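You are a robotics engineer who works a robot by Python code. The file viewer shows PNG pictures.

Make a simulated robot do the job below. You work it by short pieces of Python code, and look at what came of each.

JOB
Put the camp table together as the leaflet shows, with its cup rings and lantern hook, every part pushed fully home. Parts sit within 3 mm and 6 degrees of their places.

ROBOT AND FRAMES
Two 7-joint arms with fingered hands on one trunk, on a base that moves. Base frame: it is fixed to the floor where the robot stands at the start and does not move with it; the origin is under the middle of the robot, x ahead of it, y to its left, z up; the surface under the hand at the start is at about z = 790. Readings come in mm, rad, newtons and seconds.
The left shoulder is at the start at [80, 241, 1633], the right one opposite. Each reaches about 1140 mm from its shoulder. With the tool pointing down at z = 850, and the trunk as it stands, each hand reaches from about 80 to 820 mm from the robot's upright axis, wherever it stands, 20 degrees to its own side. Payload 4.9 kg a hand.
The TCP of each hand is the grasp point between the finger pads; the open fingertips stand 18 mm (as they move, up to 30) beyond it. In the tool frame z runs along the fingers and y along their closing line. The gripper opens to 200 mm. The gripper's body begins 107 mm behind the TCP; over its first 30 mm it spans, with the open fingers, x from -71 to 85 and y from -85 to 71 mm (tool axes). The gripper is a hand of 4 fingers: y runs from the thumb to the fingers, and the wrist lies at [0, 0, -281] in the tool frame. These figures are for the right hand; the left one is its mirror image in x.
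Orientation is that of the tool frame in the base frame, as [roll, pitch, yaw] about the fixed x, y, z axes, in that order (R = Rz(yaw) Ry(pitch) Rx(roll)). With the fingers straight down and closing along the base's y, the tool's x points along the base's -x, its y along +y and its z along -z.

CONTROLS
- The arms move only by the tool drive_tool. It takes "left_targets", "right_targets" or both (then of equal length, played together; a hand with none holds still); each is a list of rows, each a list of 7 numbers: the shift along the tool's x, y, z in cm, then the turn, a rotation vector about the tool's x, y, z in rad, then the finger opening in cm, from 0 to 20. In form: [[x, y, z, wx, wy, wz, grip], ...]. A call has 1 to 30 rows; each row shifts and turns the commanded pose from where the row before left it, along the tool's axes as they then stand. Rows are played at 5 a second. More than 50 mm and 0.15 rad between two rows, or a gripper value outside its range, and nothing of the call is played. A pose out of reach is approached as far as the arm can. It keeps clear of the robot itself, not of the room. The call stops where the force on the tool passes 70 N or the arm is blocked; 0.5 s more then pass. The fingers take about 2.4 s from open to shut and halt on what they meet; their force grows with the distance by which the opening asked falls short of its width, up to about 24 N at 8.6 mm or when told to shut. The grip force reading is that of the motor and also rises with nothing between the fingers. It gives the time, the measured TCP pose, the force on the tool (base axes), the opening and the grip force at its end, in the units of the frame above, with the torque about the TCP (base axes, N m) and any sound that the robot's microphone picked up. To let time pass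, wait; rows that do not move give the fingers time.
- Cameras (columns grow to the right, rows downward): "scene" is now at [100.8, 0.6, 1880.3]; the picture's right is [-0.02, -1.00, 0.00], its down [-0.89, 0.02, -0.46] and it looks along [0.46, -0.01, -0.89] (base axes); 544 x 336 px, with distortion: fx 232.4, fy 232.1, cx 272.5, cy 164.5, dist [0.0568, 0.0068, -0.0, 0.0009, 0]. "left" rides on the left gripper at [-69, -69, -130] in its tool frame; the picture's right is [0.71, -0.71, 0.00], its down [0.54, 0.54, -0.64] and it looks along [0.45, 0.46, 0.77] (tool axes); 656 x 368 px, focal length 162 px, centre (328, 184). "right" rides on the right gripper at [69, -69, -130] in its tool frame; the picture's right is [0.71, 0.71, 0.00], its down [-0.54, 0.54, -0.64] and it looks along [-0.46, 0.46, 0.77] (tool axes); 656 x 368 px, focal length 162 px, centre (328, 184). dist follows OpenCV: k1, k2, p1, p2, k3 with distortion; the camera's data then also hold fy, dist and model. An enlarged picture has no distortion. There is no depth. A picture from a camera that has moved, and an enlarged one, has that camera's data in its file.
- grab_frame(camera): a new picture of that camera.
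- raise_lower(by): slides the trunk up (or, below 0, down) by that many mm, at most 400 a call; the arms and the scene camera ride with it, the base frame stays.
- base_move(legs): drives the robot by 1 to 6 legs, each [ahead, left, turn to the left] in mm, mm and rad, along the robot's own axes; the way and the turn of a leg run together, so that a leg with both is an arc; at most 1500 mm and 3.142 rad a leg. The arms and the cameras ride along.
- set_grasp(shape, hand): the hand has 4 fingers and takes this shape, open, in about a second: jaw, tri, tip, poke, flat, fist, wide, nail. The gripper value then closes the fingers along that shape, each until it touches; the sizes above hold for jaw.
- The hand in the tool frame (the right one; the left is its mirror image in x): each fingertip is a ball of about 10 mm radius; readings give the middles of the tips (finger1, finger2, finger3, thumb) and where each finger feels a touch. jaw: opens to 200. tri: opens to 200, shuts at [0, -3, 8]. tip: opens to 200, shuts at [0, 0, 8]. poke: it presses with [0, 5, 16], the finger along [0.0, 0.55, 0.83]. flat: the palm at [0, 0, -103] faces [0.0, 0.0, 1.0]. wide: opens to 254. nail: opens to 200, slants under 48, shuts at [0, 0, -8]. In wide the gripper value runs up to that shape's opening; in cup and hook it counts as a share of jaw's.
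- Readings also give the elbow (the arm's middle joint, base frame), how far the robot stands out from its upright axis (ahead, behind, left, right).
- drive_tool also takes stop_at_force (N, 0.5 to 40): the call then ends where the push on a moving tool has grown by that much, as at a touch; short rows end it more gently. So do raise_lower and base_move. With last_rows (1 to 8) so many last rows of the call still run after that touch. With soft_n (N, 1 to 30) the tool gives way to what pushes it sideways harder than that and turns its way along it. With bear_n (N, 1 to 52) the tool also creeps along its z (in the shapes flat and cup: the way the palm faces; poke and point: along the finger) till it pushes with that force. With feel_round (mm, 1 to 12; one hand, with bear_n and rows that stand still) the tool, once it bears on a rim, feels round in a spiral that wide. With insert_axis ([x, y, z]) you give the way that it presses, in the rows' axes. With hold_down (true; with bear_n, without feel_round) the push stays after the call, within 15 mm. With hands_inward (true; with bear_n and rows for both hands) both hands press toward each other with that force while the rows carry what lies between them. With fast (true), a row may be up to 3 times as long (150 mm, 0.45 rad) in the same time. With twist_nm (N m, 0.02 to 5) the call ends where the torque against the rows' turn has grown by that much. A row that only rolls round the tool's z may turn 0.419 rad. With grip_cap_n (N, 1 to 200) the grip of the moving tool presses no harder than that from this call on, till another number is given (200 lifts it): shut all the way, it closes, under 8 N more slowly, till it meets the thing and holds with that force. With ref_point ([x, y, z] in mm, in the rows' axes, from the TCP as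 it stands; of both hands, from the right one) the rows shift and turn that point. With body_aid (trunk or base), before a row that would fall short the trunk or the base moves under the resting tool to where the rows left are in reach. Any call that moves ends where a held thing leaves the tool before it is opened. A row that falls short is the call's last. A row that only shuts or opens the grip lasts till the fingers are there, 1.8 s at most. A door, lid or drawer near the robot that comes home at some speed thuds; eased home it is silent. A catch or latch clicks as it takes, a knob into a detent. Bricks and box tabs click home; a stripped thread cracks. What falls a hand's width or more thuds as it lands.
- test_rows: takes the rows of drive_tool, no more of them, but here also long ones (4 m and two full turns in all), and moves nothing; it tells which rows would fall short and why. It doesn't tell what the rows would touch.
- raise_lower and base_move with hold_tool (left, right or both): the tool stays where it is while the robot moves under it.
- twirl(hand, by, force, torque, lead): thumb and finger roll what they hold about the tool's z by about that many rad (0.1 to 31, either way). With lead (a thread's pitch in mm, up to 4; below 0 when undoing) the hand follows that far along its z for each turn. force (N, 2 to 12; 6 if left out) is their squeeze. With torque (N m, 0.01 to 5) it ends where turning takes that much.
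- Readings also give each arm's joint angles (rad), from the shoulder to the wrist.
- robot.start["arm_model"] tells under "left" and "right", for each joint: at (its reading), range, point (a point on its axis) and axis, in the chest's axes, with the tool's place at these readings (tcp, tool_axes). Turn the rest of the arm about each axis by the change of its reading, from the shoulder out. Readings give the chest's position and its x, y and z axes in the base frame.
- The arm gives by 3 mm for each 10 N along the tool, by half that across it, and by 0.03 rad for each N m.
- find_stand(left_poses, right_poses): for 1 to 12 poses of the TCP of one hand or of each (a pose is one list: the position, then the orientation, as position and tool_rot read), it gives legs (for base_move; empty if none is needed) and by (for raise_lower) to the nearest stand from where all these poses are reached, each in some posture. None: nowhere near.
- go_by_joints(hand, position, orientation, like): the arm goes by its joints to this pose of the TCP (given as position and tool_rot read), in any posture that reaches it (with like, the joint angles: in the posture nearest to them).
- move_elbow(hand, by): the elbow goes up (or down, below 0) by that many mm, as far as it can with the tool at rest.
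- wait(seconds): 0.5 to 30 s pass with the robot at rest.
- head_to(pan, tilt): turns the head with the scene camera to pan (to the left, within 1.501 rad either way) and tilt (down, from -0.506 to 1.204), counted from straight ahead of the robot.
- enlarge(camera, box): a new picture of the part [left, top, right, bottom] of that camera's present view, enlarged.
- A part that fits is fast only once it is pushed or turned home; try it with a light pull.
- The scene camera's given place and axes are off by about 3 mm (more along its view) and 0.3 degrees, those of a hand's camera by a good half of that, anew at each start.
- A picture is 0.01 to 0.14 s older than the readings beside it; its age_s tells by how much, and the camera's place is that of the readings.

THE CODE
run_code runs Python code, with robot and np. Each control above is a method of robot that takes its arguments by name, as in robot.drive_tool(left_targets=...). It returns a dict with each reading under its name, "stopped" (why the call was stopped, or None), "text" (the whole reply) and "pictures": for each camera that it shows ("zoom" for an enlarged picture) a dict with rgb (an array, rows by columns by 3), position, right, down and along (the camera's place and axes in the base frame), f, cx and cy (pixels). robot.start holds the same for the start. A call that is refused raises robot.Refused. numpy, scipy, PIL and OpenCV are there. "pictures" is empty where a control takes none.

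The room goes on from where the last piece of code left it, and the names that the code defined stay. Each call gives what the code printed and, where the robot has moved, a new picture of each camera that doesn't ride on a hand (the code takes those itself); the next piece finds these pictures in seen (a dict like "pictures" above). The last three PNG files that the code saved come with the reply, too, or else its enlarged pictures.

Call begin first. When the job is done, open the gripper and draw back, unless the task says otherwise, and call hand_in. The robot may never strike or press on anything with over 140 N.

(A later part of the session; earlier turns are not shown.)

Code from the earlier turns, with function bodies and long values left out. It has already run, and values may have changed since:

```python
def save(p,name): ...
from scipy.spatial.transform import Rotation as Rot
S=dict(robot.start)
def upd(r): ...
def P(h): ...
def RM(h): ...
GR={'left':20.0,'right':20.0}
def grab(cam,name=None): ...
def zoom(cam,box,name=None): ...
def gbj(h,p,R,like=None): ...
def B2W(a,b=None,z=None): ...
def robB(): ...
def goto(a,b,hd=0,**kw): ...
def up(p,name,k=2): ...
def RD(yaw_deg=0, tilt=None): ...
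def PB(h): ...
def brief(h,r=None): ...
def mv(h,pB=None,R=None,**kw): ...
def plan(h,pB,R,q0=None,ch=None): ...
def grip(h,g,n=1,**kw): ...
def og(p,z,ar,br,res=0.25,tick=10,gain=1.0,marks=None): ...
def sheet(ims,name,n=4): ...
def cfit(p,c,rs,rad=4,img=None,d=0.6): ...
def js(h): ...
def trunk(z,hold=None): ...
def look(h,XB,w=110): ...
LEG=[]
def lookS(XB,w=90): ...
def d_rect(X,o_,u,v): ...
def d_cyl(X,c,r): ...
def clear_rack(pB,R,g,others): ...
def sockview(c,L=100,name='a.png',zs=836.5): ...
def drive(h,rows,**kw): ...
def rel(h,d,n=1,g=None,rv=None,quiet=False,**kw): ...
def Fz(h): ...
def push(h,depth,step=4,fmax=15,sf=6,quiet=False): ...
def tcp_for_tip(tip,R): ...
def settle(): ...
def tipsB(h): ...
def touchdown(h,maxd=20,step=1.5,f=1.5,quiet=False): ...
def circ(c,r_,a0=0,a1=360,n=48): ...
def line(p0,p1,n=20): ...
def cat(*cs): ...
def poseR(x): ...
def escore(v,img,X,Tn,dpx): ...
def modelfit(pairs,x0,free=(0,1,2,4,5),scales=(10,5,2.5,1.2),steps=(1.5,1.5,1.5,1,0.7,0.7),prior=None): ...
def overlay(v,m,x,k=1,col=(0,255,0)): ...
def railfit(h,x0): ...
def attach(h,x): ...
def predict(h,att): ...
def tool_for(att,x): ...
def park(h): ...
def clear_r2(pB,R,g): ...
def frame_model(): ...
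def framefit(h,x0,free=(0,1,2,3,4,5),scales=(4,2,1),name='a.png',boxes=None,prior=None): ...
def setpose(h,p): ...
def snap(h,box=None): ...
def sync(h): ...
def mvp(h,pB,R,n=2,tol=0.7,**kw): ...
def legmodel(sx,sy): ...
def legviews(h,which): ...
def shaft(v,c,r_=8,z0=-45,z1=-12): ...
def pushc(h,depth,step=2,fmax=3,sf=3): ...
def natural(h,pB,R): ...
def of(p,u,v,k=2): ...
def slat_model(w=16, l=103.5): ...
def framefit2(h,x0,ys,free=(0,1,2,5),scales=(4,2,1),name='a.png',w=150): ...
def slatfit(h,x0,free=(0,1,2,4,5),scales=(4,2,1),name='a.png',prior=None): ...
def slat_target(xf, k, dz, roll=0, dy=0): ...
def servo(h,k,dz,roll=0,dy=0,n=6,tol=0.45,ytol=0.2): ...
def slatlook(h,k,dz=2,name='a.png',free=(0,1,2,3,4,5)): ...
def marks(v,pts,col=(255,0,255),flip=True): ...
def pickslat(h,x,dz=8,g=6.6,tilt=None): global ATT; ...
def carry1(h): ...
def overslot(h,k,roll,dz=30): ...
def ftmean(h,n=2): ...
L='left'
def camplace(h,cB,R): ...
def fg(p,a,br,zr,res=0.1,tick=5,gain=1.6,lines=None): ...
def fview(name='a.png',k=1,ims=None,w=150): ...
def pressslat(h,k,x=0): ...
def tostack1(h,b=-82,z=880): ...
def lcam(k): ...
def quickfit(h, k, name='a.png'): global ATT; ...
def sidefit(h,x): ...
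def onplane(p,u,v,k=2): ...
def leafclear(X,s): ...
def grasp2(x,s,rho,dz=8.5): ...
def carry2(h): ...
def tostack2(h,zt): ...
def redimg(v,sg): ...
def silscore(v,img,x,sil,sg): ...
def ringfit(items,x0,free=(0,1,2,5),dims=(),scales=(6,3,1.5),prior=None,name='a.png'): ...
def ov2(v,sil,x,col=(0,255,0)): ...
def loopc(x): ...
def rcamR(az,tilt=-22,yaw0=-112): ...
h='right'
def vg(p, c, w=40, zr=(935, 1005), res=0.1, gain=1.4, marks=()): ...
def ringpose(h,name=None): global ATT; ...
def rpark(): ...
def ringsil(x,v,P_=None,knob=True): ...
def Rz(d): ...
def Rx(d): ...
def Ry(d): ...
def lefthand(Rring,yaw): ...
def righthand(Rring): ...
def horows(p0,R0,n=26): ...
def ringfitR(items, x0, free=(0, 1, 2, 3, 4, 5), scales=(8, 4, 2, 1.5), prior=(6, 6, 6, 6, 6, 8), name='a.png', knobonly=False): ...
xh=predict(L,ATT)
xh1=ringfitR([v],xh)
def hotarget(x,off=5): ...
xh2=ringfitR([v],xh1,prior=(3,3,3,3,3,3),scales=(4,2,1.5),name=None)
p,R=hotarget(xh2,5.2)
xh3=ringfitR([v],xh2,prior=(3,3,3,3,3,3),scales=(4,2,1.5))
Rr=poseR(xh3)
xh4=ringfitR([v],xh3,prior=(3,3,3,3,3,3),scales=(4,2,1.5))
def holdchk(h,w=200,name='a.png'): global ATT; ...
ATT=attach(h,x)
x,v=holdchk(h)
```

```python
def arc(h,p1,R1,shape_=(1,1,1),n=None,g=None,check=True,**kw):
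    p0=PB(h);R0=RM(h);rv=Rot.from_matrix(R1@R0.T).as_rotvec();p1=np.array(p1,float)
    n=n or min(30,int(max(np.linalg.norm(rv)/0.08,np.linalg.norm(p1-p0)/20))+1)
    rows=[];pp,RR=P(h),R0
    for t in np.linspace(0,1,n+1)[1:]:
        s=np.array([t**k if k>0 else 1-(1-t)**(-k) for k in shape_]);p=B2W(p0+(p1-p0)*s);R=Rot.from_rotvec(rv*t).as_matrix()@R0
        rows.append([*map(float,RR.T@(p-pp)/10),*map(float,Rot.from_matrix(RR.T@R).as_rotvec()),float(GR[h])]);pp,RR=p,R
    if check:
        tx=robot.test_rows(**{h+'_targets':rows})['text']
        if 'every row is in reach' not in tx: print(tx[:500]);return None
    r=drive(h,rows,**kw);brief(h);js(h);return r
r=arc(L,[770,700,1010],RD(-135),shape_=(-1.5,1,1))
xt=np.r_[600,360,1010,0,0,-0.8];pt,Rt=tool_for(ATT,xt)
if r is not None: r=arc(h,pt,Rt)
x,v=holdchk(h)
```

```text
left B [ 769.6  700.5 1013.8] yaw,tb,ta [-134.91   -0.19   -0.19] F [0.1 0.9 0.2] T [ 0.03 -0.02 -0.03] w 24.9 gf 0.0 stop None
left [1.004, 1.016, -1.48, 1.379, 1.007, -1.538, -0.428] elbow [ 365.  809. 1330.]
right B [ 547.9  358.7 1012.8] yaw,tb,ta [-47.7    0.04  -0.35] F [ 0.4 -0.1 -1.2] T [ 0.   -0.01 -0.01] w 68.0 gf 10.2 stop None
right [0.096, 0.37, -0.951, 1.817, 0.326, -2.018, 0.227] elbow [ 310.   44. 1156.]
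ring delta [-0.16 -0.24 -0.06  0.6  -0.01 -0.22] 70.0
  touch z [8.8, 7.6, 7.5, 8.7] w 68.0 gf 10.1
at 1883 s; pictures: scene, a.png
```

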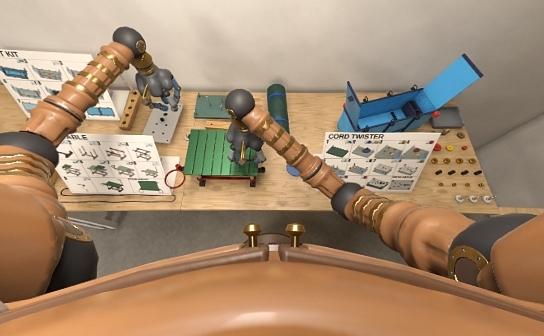

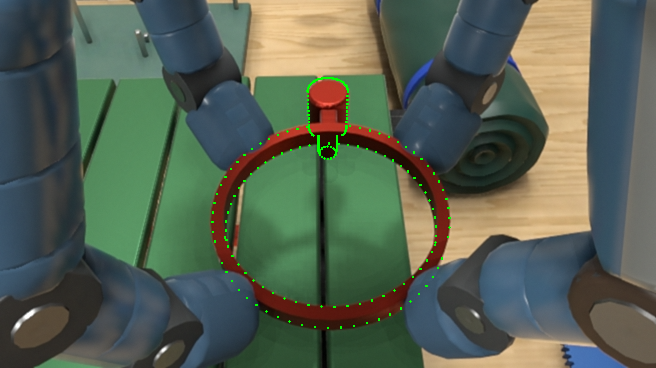

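```python
ATT=attach(h,np.r_[x[:3],predict(h,ATT)[3:5],x[5]])
goto(0,268)
xt=np.r_[499.5,308,954+32.5+12,0,0,-0.8];pt,Rt=tool_for(ATT,xt)
r=arc(h,pt,Rt,shape_=(1,1,2),stop_at_force=3)
def pegview(h,sk,zs=954.,name='a.png'):
    global ATT
    sync(h);x0=predict(h,ATT);v=look(h,x0[:3]+[-30,0,-15],200)
    x,_=ringfit([v],x0,free=(0,1,5),prior=(2,2,2,3,3,2),scales=(3,1.5),name=None);ATT=attach(h,x)
    tip=x[:3]+poseR(x)@[0,0,-32.5];w=look(h,(tip+np.r_[sk[:2],zs])/2,70)
    c,s=cfit(w,[sk[0],sk[1],zs],[(4.25,1)],rad=4);c2,s2=cfit(w,c,[(10.25,1)],rad=1.6)
    print('tip',tip.round(2),'hole',c.round(2),round(s,2),'outer',c2.round(2),round(s2,2),'tip-hole',(tip-c).round(2))
    sheet([og(w,zs,(sk[0]-22,sk[0]+28),(sk[1]-25,sk[1]+25),res=0.08,tick=5,gain=1.8,marks=[(c[0],c[1],4.25,10.25),(tip[0],tip[1])]),ov2(w,ringsil(x,w),x)],name,2)
    return tip,c
tip,c=pegview(h,[499.5,308])
```

```text
base [  0.453 271.256   0.001] None
right B [ 448.8  306.8 1002.4] yaw,tb,ta [-47.93  -0.05  -0.19] F [-0.5 -0.4 -0.5] T [-0.    0.01  0.01] w 70.0 gf 10.0 stop None
right [0.574, 0.332, -1.447, 2.0, 0.361, -2.016, 0.295] elbow [ 232.  -20. 1143.]
ring [504.07 307.31 998.49  -0.16   0.12  -1.24] 81.3 {}
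tip [504.   307.22 965.99] hole [500.44 308.47 954.  ] 1.0 outer [499.86 308.85 954.  ] 0.7 tip-hole [ 3.56 -1.25 11.99]
at 1889 s; pictures: scene, a.png
```

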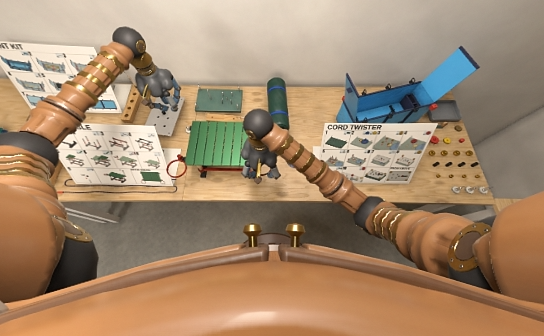

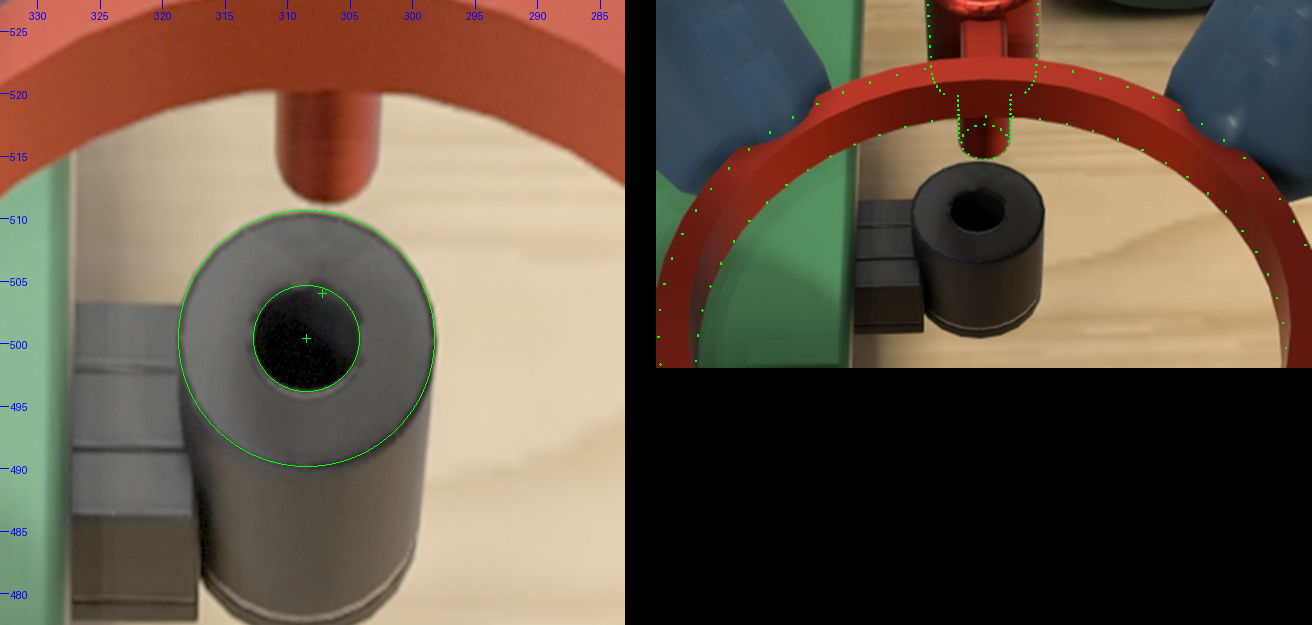

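```python
rel(h,[-3.8,1.3,-8.5],2,stop_at_force=2.5);tip,c=pegview(h,c,name='b.png')
d=c-tip+[-0.25,0,0];rel(h,[d[0]*0.9,d[1]*0.9,-1.5],1,stop_at_force=2);tip,c=pegview(h,c)
```

```text
right B [445.5 308.  993.5] yaw,tb,ta [-47.93  -0.04  -0.35] F [-0.7  1.4 -0.1] T [-0.02 -0.02  0.02] w 70.0 gf 10.2 stop None
ring [499.01 308.97 989.23  -0.12   0.14  -1.26] 82.3 {}
tip [498.93 308.9  956.73] hole [499.67 308.58 954.  ] 0.67 outer [498.39 308.92 954.  ] 0.54 tip-hole [-0.74  0.32  2.73]
right B [445.5 308.8 989.6] yaw,tb,ta [-47.93   0.04  -0.27] F [-0.8  0.4  0. ] T [ 0.03 -0.03 -0.04] w 70.1 gf 10.1 stop None
ring [499.28 307.44 988.87  -0.22   0.17  -1.18] 82.2 {}
tip [499.18 307.32 956.37] hole [499.85 307.94 954.  ] 0.71 outer [499.41 307.93 954.  ] 0.49 tip-hole [-0.67 -0.62  2.37]
at 1891 s; pictures: scene, b.png, a.png
```

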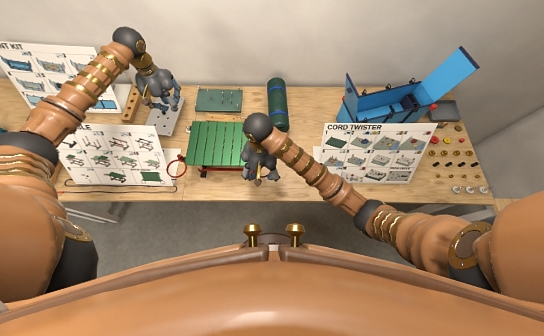

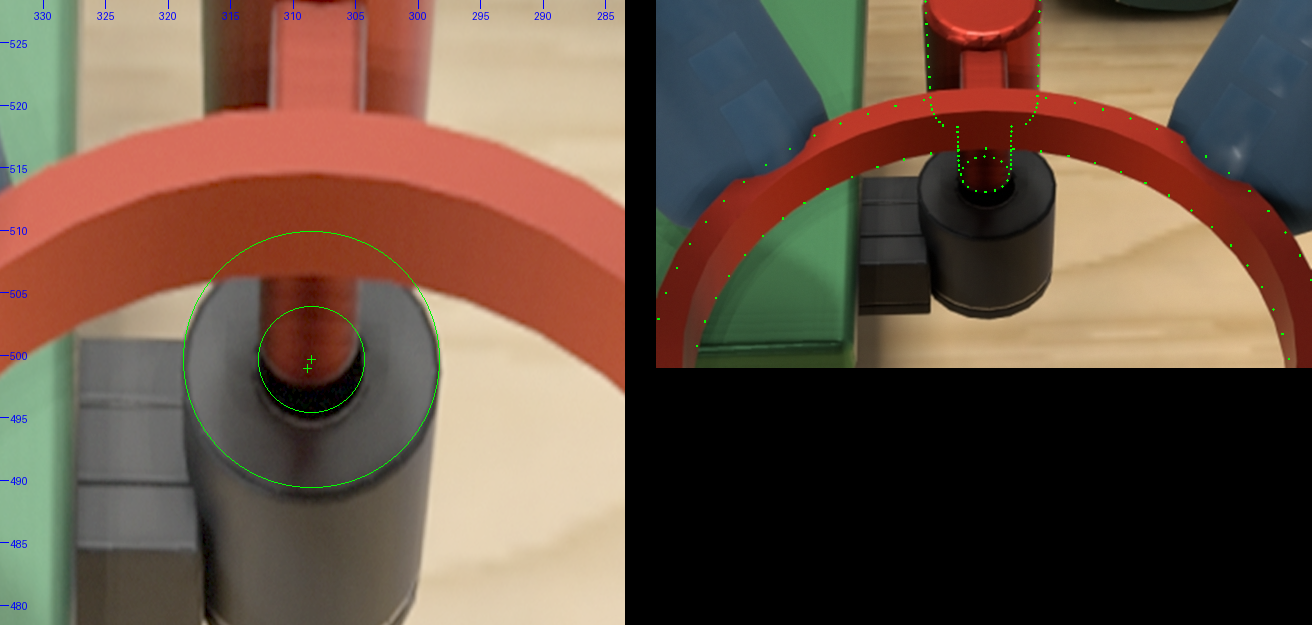

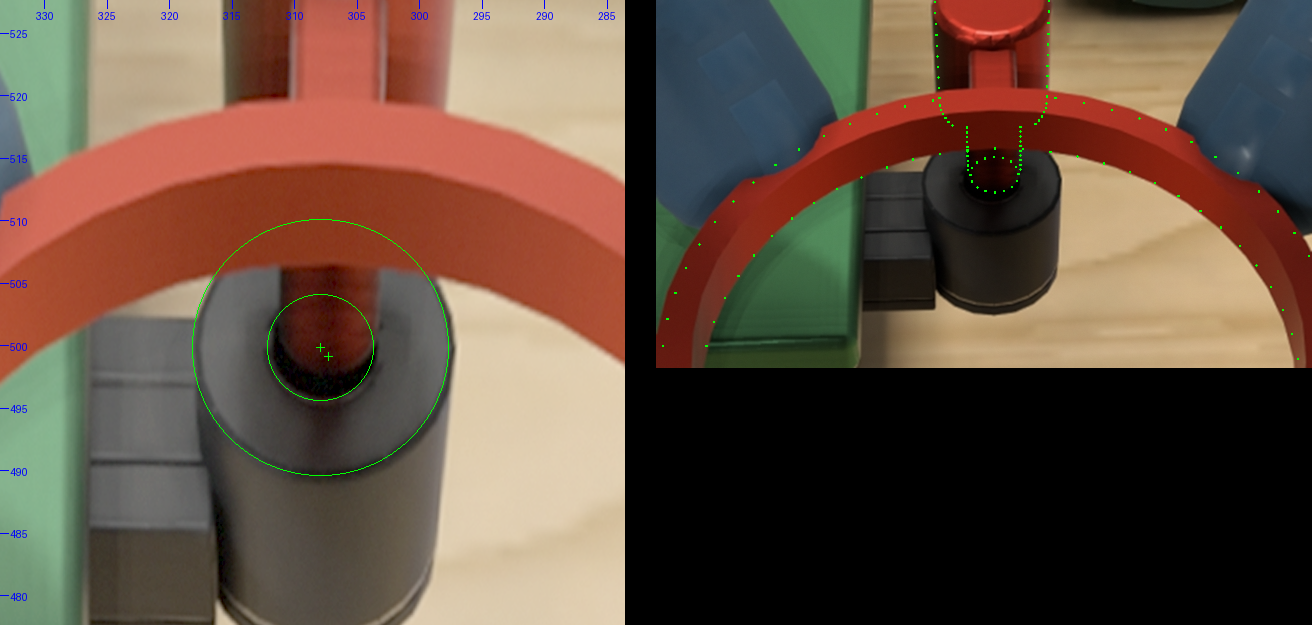

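```python
rel(h,[0.2,0.4,0],1,quiet=True)
pushc(h,6,step=1.2,fmax=1.0,sf=1.8);tip,c=pegview(h,c)
```

```text
z [446.  307.7 992.4] F [-0.7  0.3 -0.1] T [-0.02 -0.03  0.02] 
  z [446.4 309.9 990.4] F [ 0.1 -1.2  0.2] T [-0.02 -0.02 -0.03] STOP
ring [499.32 309.58 986.6   -0.11   0.08  -1.4 ] 81.3 {}
tip [499.28 309.52 954.1 ] hole [499.51 309.65 954.  ] 0.72 outer [498.21 309.9  954.  ] 0.51 tip-hole [-0.24 -0.14  0.1 ]
at 1894 s; pictures: scene, a.png
```

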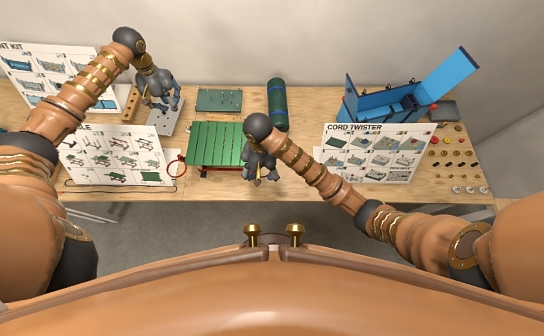

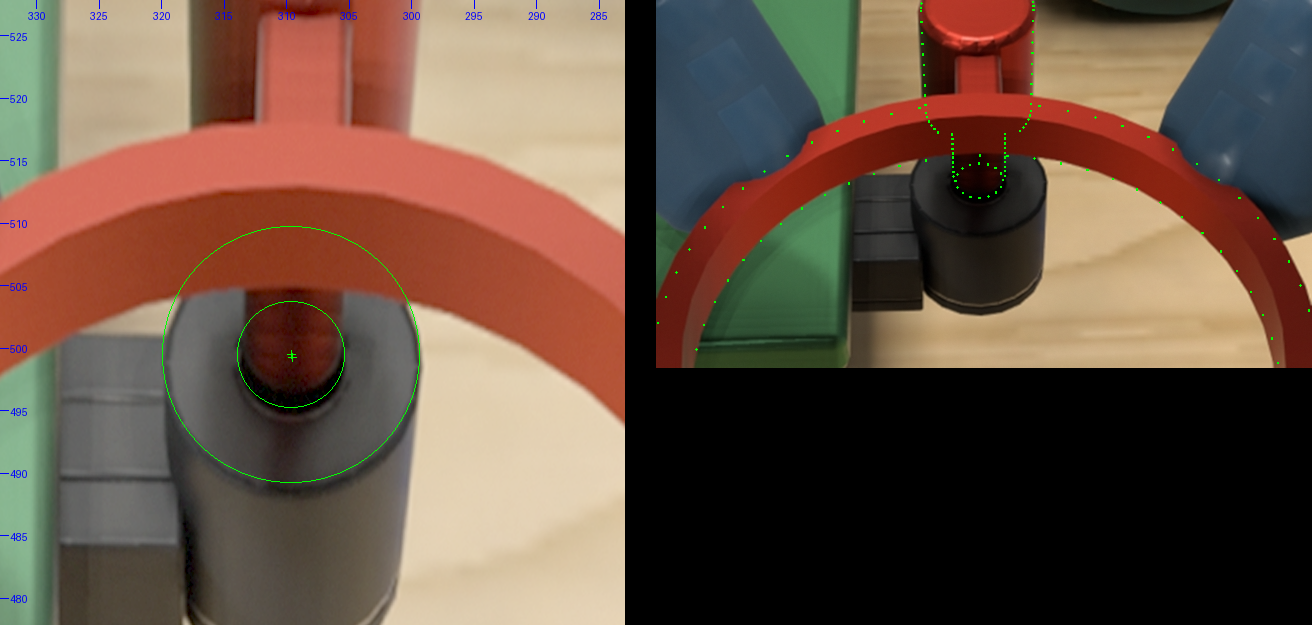

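```python
rel(h,[-0.7,0,0.3],1,quiet=True)
pushc(h,5,step=1.25,fmax=1.3,sf=2.2);tip,c=pegview(h,c)
```

```text
z [445.  310.3 990.2] F [ 0.2 -0.5  0.3] T [-0.03 -0.05 -0.04] STOP
ring [497.93 309.69 986.35  -0.24   0.14  -1.43] 81.5 {}
tip [497.85 309.56 953.86] hole [498.34 309.61 954.  ] 0.7 outer [497.54 309.62 954.  ] 0.52 tip-hole [-0.48 -0.06 -0.14]
at 1896 s; pictures: scene, a.png
```

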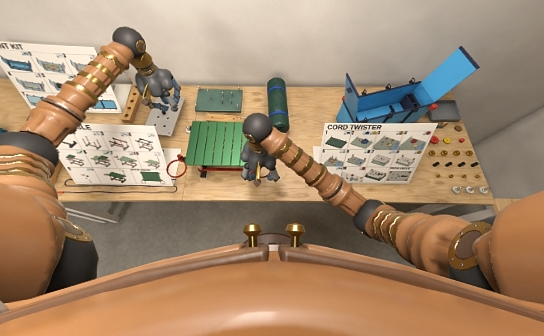

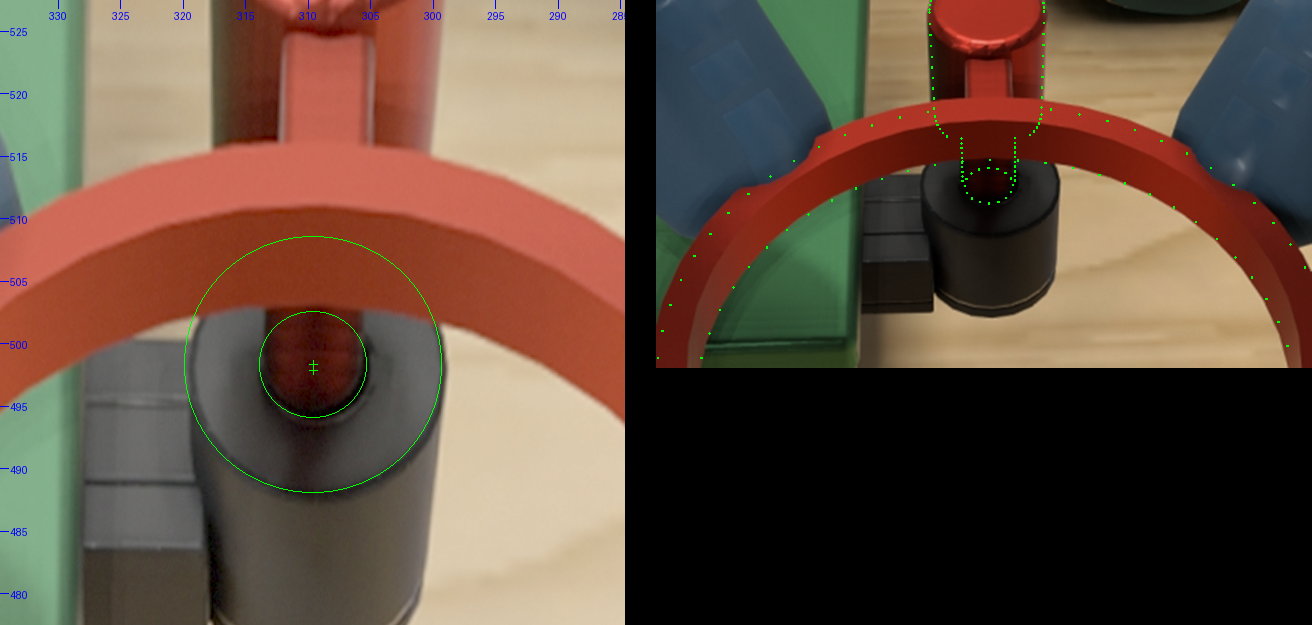

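```python
rel(h,[-0.4,-0.55,0.2],1,quiet=True)
pushc(h,5,step=1.25,fmax=1.3,sf=2.2);tip,c=pegview(h,c)
```

```text
z [445.2 308.6 989.3] F [0.6 0.7 0.3] T [-0.03 -0.02  0.  ] 
  z [446.2 308.8 987.1] F [ 0.8 -0.4  0.8] T [-0.04 -0.04 -0.03] 
  z [445.2 307.6 985.1] F [-2.3  0.3  1.3] T [0.08 0.04 0.03] STOP
ring [498.01 308.24 981.25  -0.06   0.17  -0.54] 70.9 {}
tip [497.91 308.2  948.75] hole [494.46 308.51 954.  ] 0.85 outer [496.34 309.05 954.  ] 0.62 tip-hole [ 3.44 -0.31 -5.25]
at 1900 s; pictures: scene, a.png
```

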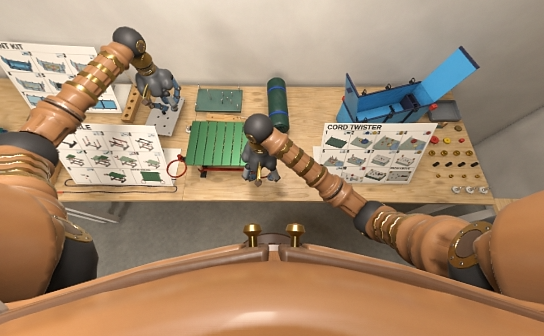

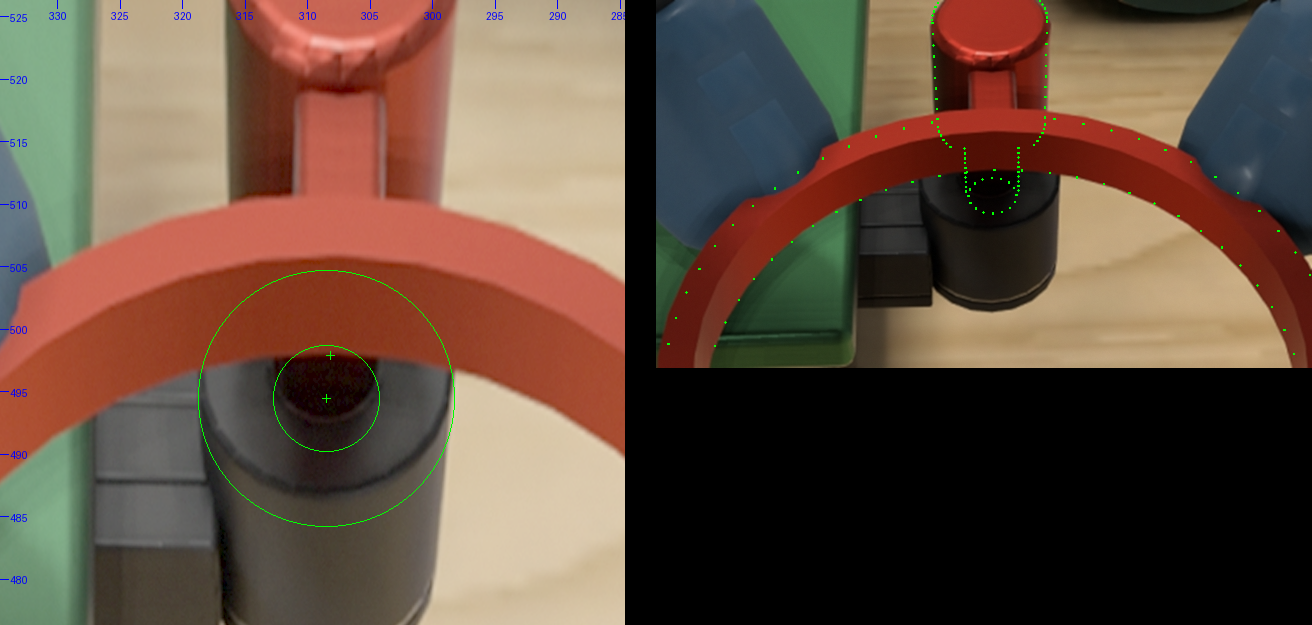

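```python
import inspect
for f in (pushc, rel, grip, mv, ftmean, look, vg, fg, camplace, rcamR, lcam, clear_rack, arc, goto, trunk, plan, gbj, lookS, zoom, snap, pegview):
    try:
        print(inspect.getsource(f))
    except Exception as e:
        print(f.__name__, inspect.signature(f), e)
brief()
```

```text
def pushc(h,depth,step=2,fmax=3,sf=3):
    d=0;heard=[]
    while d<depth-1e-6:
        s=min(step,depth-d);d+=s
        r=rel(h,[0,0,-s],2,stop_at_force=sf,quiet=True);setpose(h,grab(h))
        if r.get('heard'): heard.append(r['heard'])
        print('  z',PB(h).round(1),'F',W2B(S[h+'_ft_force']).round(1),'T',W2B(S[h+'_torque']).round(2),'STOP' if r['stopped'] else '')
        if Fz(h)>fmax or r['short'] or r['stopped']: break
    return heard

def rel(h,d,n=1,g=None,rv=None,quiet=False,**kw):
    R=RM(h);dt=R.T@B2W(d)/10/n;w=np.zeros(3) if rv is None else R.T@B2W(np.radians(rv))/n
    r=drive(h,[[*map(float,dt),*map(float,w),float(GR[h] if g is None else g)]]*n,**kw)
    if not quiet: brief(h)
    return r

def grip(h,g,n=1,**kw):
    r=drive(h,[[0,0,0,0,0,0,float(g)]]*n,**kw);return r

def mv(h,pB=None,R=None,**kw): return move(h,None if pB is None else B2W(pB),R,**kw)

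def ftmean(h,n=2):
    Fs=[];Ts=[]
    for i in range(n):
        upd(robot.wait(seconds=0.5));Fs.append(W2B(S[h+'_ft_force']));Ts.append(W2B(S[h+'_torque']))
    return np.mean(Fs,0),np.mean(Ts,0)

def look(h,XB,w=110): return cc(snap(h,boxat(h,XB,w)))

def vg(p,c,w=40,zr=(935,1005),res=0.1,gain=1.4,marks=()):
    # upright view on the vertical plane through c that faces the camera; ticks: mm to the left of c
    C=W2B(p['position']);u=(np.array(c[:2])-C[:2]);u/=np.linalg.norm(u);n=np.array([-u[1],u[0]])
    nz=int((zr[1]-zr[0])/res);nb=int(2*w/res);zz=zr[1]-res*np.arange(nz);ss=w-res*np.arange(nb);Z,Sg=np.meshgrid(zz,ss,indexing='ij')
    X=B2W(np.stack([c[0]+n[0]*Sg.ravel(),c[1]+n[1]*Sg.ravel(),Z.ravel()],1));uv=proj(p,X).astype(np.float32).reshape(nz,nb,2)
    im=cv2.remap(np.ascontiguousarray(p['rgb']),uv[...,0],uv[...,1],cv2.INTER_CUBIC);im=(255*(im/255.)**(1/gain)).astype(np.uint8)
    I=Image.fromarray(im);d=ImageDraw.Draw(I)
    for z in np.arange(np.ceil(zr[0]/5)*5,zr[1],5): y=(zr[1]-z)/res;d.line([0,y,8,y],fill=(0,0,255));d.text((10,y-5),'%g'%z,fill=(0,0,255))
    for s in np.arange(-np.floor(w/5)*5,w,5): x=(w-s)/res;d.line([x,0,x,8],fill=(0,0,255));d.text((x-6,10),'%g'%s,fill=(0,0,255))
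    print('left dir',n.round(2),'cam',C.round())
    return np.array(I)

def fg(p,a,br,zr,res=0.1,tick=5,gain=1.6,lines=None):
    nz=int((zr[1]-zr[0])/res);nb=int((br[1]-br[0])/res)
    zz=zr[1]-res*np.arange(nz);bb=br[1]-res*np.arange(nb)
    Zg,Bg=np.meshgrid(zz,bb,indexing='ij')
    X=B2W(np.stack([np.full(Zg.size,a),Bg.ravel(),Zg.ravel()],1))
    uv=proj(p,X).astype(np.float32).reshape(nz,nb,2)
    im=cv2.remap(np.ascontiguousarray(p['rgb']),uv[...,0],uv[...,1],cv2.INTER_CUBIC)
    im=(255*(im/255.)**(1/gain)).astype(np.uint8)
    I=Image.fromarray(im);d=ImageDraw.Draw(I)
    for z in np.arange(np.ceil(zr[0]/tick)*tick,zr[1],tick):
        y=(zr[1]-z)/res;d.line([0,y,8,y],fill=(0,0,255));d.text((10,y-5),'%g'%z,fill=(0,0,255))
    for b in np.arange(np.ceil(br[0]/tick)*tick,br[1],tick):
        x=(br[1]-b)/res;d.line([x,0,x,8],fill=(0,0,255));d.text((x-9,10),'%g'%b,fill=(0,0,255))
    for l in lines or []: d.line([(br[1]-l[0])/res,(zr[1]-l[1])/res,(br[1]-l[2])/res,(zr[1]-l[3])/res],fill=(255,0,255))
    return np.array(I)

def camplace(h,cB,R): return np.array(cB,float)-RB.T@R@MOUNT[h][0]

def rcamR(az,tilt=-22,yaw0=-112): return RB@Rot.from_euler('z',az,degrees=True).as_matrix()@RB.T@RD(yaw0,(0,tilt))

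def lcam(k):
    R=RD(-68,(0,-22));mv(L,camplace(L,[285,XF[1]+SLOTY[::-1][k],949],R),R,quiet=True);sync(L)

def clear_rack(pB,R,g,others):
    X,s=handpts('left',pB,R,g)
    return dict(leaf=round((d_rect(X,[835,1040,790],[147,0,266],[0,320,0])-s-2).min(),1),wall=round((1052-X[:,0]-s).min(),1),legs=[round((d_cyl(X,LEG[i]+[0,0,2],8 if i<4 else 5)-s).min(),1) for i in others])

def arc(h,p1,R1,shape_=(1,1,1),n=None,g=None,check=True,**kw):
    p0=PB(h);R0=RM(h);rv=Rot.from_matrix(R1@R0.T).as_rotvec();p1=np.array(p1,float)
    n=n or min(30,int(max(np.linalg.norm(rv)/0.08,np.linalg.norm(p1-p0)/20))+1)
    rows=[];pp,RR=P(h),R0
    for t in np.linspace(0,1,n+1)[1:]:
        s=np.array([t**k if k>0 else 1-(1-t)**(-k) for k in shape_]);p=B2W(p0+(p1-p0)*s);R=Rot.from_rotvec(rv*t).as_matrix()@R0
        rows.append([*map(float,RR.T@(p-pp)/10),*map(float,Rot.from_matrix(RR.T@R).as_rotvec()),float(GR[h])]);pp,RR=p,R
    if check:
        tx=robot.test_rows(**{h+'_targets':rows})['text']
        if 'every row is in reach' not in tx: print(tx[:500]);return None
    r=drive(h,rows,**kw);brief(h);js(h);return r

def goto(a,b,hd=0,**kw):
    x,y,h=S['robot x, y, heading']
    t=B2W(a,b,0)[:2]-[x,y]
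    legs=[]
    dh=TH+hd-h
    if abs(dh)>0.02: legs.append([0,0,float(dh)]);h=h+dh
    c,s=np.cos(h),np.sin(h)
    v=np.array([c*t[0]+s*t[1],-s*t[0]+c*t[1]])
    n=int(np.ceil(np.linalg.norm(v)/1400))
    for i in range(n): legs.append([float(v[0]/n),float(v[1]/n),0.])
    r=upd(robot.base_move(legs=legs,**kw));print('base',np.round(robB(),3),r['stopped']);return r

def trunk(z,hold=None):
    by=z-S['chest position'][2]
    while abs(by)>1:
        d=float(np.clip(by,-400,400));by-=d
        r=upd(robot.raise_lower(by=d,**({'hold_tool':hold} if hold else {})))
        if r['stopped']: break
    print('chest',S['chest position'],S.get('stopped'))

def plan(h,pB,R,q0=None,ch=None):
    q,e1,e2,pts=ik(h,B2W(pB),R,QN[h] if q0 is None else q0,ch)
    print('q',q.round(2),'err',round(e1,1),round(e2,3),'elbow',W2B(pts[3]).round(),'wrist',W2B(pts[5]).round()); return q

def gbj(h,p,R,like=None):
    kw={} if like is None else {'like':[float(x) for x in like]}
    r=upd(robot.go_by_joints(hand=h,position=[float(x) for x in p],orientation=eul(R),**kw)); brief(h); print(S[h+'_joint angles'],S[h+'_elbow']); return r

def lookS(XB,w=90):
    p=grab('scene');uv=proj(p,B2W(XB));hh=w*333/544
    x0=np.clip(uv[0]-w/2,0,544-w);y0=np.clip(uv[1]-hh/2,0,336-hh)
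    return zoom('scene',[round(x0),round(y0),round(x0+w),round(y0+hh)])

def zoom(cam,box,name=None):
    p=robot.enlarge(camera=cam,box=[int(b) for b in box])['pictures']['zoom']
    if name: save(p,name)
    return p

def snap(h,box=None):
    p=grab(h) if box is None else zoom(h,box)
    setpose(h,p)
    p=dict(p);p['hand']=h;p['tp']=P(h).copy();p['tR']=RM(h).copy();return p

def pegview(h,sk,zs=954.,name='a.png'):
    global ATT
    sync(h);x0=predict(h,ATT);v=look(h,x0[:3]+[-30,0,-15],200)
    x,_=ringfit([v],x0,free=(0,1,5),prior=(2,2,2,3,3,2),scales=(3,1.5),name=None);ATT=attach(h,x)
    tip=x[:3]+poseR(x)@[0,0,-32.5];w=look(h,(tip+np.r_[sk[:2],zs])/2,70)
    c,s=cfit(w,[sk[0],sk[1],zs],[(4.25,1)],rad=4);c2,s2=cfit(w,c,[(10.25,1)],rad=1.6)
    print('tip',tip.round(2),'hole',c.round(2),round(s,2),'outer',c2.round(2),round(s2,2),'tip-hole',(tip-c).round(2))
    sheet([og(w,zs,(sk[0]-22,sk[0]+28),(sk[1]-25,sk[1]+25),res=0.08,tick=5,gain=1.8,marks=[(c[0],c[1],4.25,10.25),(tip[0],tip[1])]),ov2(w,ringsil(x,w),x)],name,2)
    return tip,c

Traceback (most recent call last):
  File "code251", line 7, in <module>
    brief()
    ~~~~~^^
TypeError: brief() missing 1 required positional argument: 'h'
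at 1900 s; pictures: none, as the robot has not moved
```

```python
h='right'
brief(h);print(ftmean(h))
rel(h,[-0.4,0,0],1)
print(ftmean(h))
hd=pushc(h,10.5,step=1.5,fmax=2.5,sf=3);print(hd)
print(ftmean(h))
```

```text
right B [445.2 307.6 985.1] yaw,tb,ta [-47.77   0.1   -0.22] F [-1.5  1.1  0.5] T [0.03 0.03 0.08] w 70.6 gf 10.0 stop None
(array([-2.46055745,  0.72674414,  0.85      ]), array([0.03210877, 0.01479955, 0.06      ]))
right B [444.8 307.2 986.6] yaw,tb,ta [-48.05   0.11  -0.18] F [ 0.1  1.6 -0.5] T [0.08 0.04 0.07] w 69.1 gf 9.8 stop None
(array([-1.15764996,  0.90683326, -0.15      ]), array([0.01487559, 0.0200927 , 0.075     ]))
  z [445.6 308.3 985.5] F [-1.2  0.5  0.7] T [-0.01 -0.    0.05] 
  z [445.3 308.6 984.4] F [0.9 1.3 0. ] T [ 0.01 -0.05  0.07] 
  z [445.1 307.2 983.1] F [-0.8  0.7  0.6] T [ 0.03 -0.    0.04] 
  z [445.2 307.8 981.1] F [ 0.6  0.2 -0.1] T [ 0.06 -0.01  0.04] 
  z [445.  308.3 980.6] F [-0.8  0.3 -0.2] T [-0.01  0.04  0.04] 
  z [444.6 309.1 978.1] F [-0.8 -0.1 -0.4] T [ 0.01 -0.01  0.01] 
  z [444.9 309.5 977. ] F [-1.3 -0.4  0.1] T [0.03 0.01 0.02] 
[]
(array([-0.61205933,  0.65221421,  0.5       ]), array([ 0.01336979, -0.02731756,  0.005     ]))
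at 1909 s; pictures: scene
```

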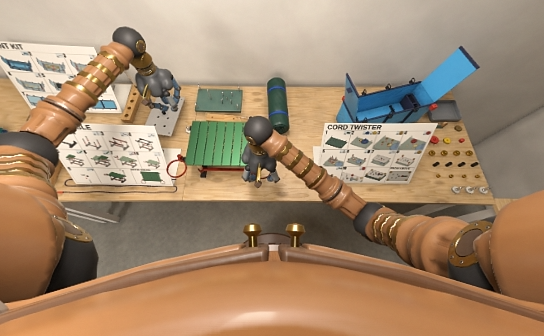

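```python
hd=pushc(h,4.5,step=1.5,fmax=2.5,sf=3);print(hd)
print(ftmean(h)); brief(h)
```

```text
>> heard: snap
  z [444.8 309.3 977. ] F [ 1.2 -1.7  3.1] T [ 0.01  0.   -0.05] STOP
['snap']
(array([-0.25036016, -0.90957121,  2.85      ]), array([-0.00865461, -0.02345416, -0.015     ]))
right B [444.8 310.2 976.7] yaw,tb,ta [-47.93   0.08  -0.22] F [-0.9 -0.7  3.4] T [ 0.02 -0.02 -0.01] w 68.2 gf 10.1 stop None
at 1911 s; pictures: scene
```

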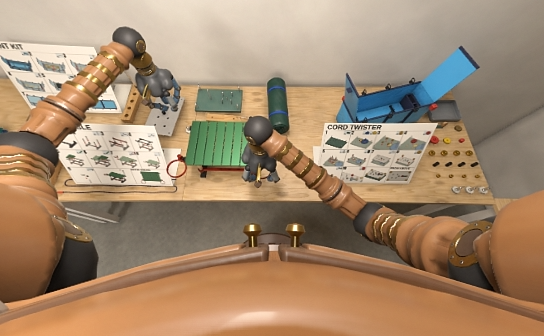

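```python
r=grip(h,8.2,4);brief(h)
rel(h,[0,0,30],3)
rel(h,[0,0,40],3)
sync(h)
v=look(h,[470,308,960],220)
save(v,'a.png')
z=lookS([560,470,950],150);save(z,'b.png')
```

```text
right B [444.8 308.9 976.6] yaw,tb,ta [-47.93  -0.    -0.31] F [-0.3 -0.6  0.4] T [-0.02 -0.02  0.  ] w 81.3 gf 0.0 stop None
right B [ 443.9  308.4 1007.8] yaw,tb,ta [-47.93  -0.    -0.31] F [ 0.3  0.8 -1.1] T [-0.01 -0.02  0.  ] w 81.3 gf 0.2 stop None
right B [ 444.2  307.2 1046.3] yaw,tb,ta [-47.93  -0.    -0.31] F [ 0.5  0.3 -0.4] T [ 0.02 -0.    0.02] w 81.3 gf 0.0 stop None
at 1915 s; pictures: scene, a.png, b.png
```

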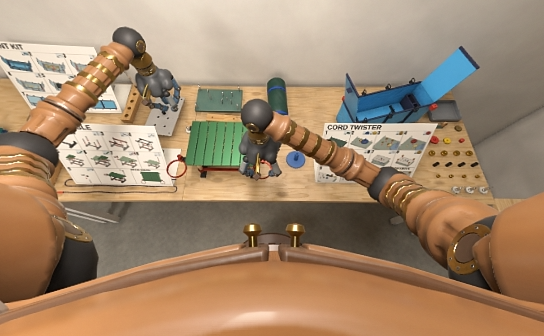

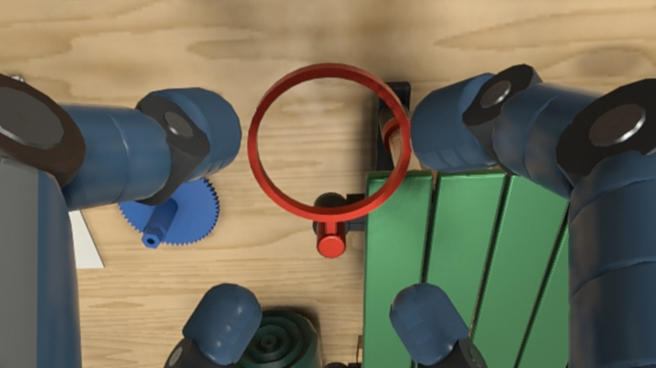

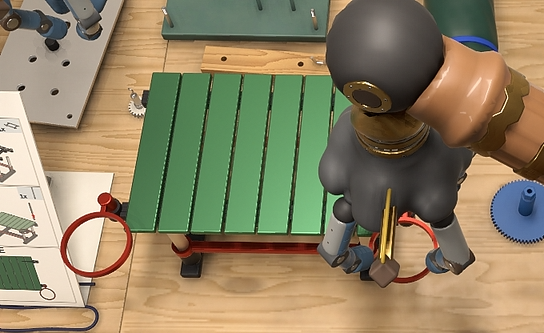

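```python
rel(h,[0,0,70],3)
print(robB(),S['chest position'])
print(LEG)
import os
print([f for f in os.listdir('.') if f.endswith('png')])
```

```text
right B [ 444.6  309.  1116.9] yaw,tb,ta [-47.93  -0.04  -0.35] F [ 0.1 -0.2 -0.4] T [-0.    0.01 -0.02] w 81.4 gf 0.0 stop None
(np.float64(0.8931222029801531), np.float64(271.17876453131527), 0.0010000000000000009) [86.7, 255.6, 1563.1]
[array([801.8, 996.8, 920.7]), array([847. , 993.5, 920.8]), array([892.9, 990.5, 920.2]), array([938.3, 987.2, 920.7]), array([983.3, 984.3, 987.6])]
['a.png', 'c.png', 'b.png']
at 1916 s; pictures: scene
```

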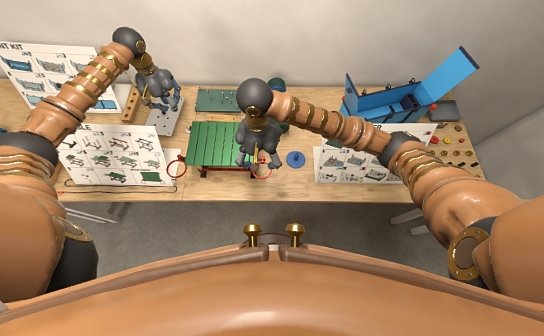

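```python
p=grab('scene')
z=zoom('scene',[95,130,185,190]);save(z,'a.png')
z=zoom('scene',[50,118,180,198]);save(z,'b.png')
v=look(L,[983,984,900],150);save(v,'c.png')
js(h);js(L)
```

```text
right [0.452, 0.773, -1.506, 2.154, 0.876, -2.021, 0.777] elbow [ 381.  -71. 1244.]
left [1.007, 1.014, -1.482, 1.382, 1.007, -1.539, -0.426] elbow [ 320.  811. 1329.]
at 1916 s; pictures: a.png, b.png, c.png
```

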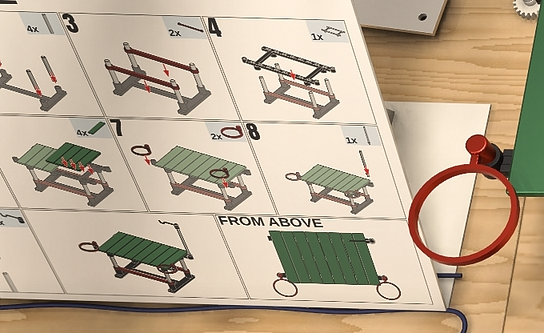

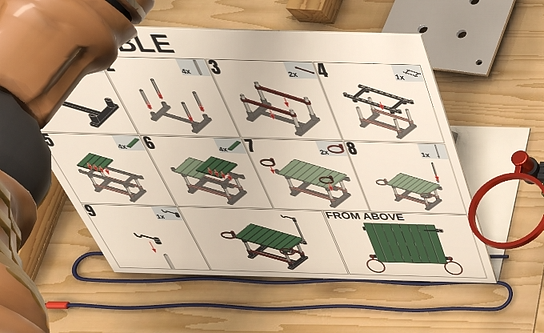

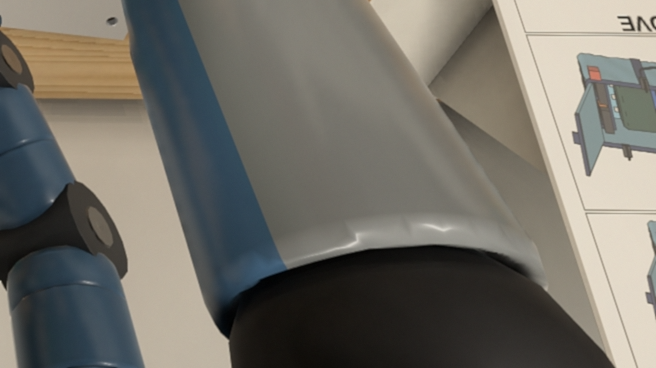

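```python
h='right'
arc(h,[530,-50,1135],RD(-70))
rel(L,[0,0,110],3)
arc(L,[760,515,1125],RD(-135))
r=upd(robot.move_elbow(hand=L,by=-80));js(L);js(h)
```

```text
right B [ 530.4  -49.8 1131.3] yaw,tb,ta [-69.88   0.2    0.29] F [ 0.7 -0.2 -0.5] T [-0.05  0.02  0.  ] w 81.4 gf 0.0 stop None
right [1.26, 1.264, -1.759, 2.18, 1.215, -1.593, 0.593] elbow [ 250. -363. 1418.]
left B [ 726.9  698.7 1126. ] yaw,tb,ta [-134.85   -0.27   -0.1 ] F [0.1 0.4 0.1] T [ 0.   -0.01 -0.01] w 24.9 gf 0.1 stop None
left B [ 758.1  516.1 1123.1] yaw,tb,ta [-134.74   -0.15    0.02] F [-0.2  0.9  0.4] T [ 0.03 -0.    0.  ] w 24.9 gf 0.0 stop None
left [0.73, 1.107, -1.375, 1.496, 1.084, -1.707, -0.098] elbow [ 412.  747. 1369.]
left [0.618, 0.866, -1.012, 1.494, 0.766, -1.927, -0.271] elbow [ 394.  685. 1291.]
right [1.26, 1.262, -1.759, 2.178, 1.213, -1.593, 0.593] elbow [ 251. -364. 1419.]
at 1927 s; pictures: scene
```

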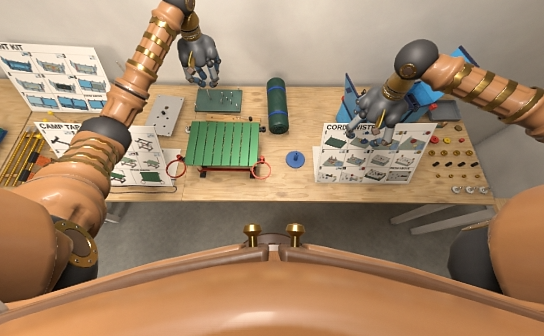

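```python
r=goto(57,745)
print(r['stopped']);brief(L);brief('right');print(S['chest position'])
sync(L)
v=look(L,[983,984,900],200);save(v,'a.png')
p=grab(L);save(p,'b.png')
```

```text
base [ 60.086 737.267   0.   ] None
None
left B [ 815.8  982.8 1124.4] yaw,tb,ta [-134.85    0.06   -0.02] F [0.3 0.1 0.4] T [-0.   -0.02 -0.01] w 24.9 gf 0.1 stop None
right B [ 586.5  415.2 1132.8] yaw,tb,ta [-69.88   0.26   0.27] F [-0.2 -0.2 -0.3] T [ 0.01 -0.01  0.03] w 81.4 gf 0.0 stop None
[274.4, 686.5, 1562.9]
at 1931 s; pictures: scene, a.png, b.png
```

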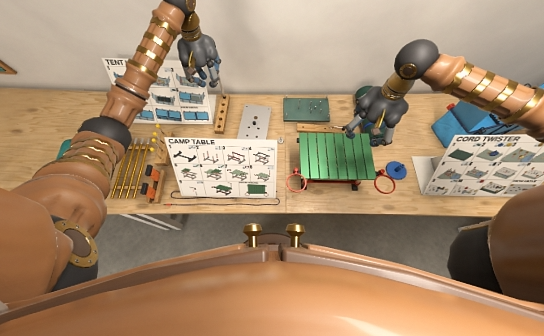

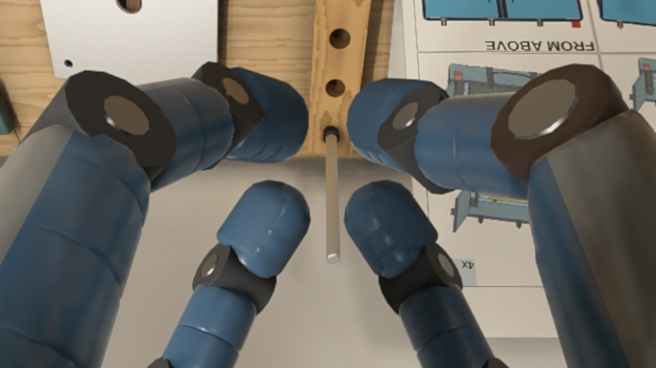

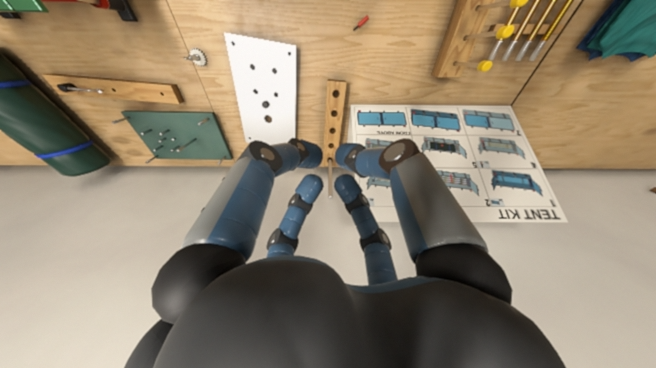

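```python
trunk(1505,'both');brief(L);brief(h);js(L);js(h)
grip(L,6,3)
V=[]
for pB,R in [([880,985,1090],RD(-135)),([890,900,1075],RD(-105)),([915,880,1075],RD(-85))]:
    print(clear_rack(pB,R,60,[4]))
    rr=arc(L,pB,R)
    if rr is None: continue
    sync(L);V.append(look(L,[983,984,905],190))
sheet([v['rgb'] for v in V],'a.png',2)
```

```text
chest [274.3, 684.5, 1505.2] None
left B [ 815.   981.8 1125.5] yaw,tb,ta [-134.85    0.02    0.02] F [-0.9  0.   0.5] T [ 0.01 -0.02 -0.04] w 24.9 gf 0.1 stop None
right B [ 586.8  414.4 1132.5] yaw,tb,ta [-69.93  -0.06   0.27] F [-0.8  0.1 -0.3] T [-0.    0.01 -0.01] w 81.4 gf 0.0 stop None
left [0.602, 0.927, -0.97, 1.538, 0.817, -2.012, -0.234] elbow [ 464. 1157. 1258.]
right [1.25, 1.318, -1.656, 2.22, 1.319, -1.651, 0.62] elbow [ 316.   96. 1393.]
{'leaf': np.float64(69.1), 'wall': np.float64(111.8), 'legs': [np.float64(108.5)]}
left B [ 880.5  985.2 1090. ] yaw,tb,ta [-134.97    0.06   -0.02] F [0.9 0.7 0.5] T [ 0.04 -0.03  0.  ] w 60.2 gf 0.0 stop None
left [0.539, 1.049, -1.066, 1.251, 0.897, -1.81, -0.293] elbow [ 499. 1149. 1300.]
{'leaf': np.float64(109.8), 'wall': np.float64(84.7), 'legs': [np.float64(108.0)]}
left B [ 888.8  900.5 1074. ] yaw,tb,ta [-105.11   -0.1     0.03] F [-0.1 -0.1  0.5] T [0.02 0.03 0.01] w 60.2 gf 0.0 stop None
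left [0.375, 1.019, -0.991, 1.185, 0.819, -1.803, 0.284] elbow [ 515. 1086. 1290.]
{'leaf': np.float64(120.1), 'wall': np.float64(57.8), 'legs': [np.float64(109.3)]}
left B [ 913.5  882.4 1076. ] yaw,tb,ta [-85.06   0.26  -0.08] F [-0.1 -0.   0.1] T [-0.    0.04  0.03] w 60.2 gf 0.0 stop None
left [0.284, 1.052, -0.927, 1.045, 0.791, -1.772, 0.586] elbow [ 534. 1057. 1309.]
at 1941 s; pictures: scene, a.png
```

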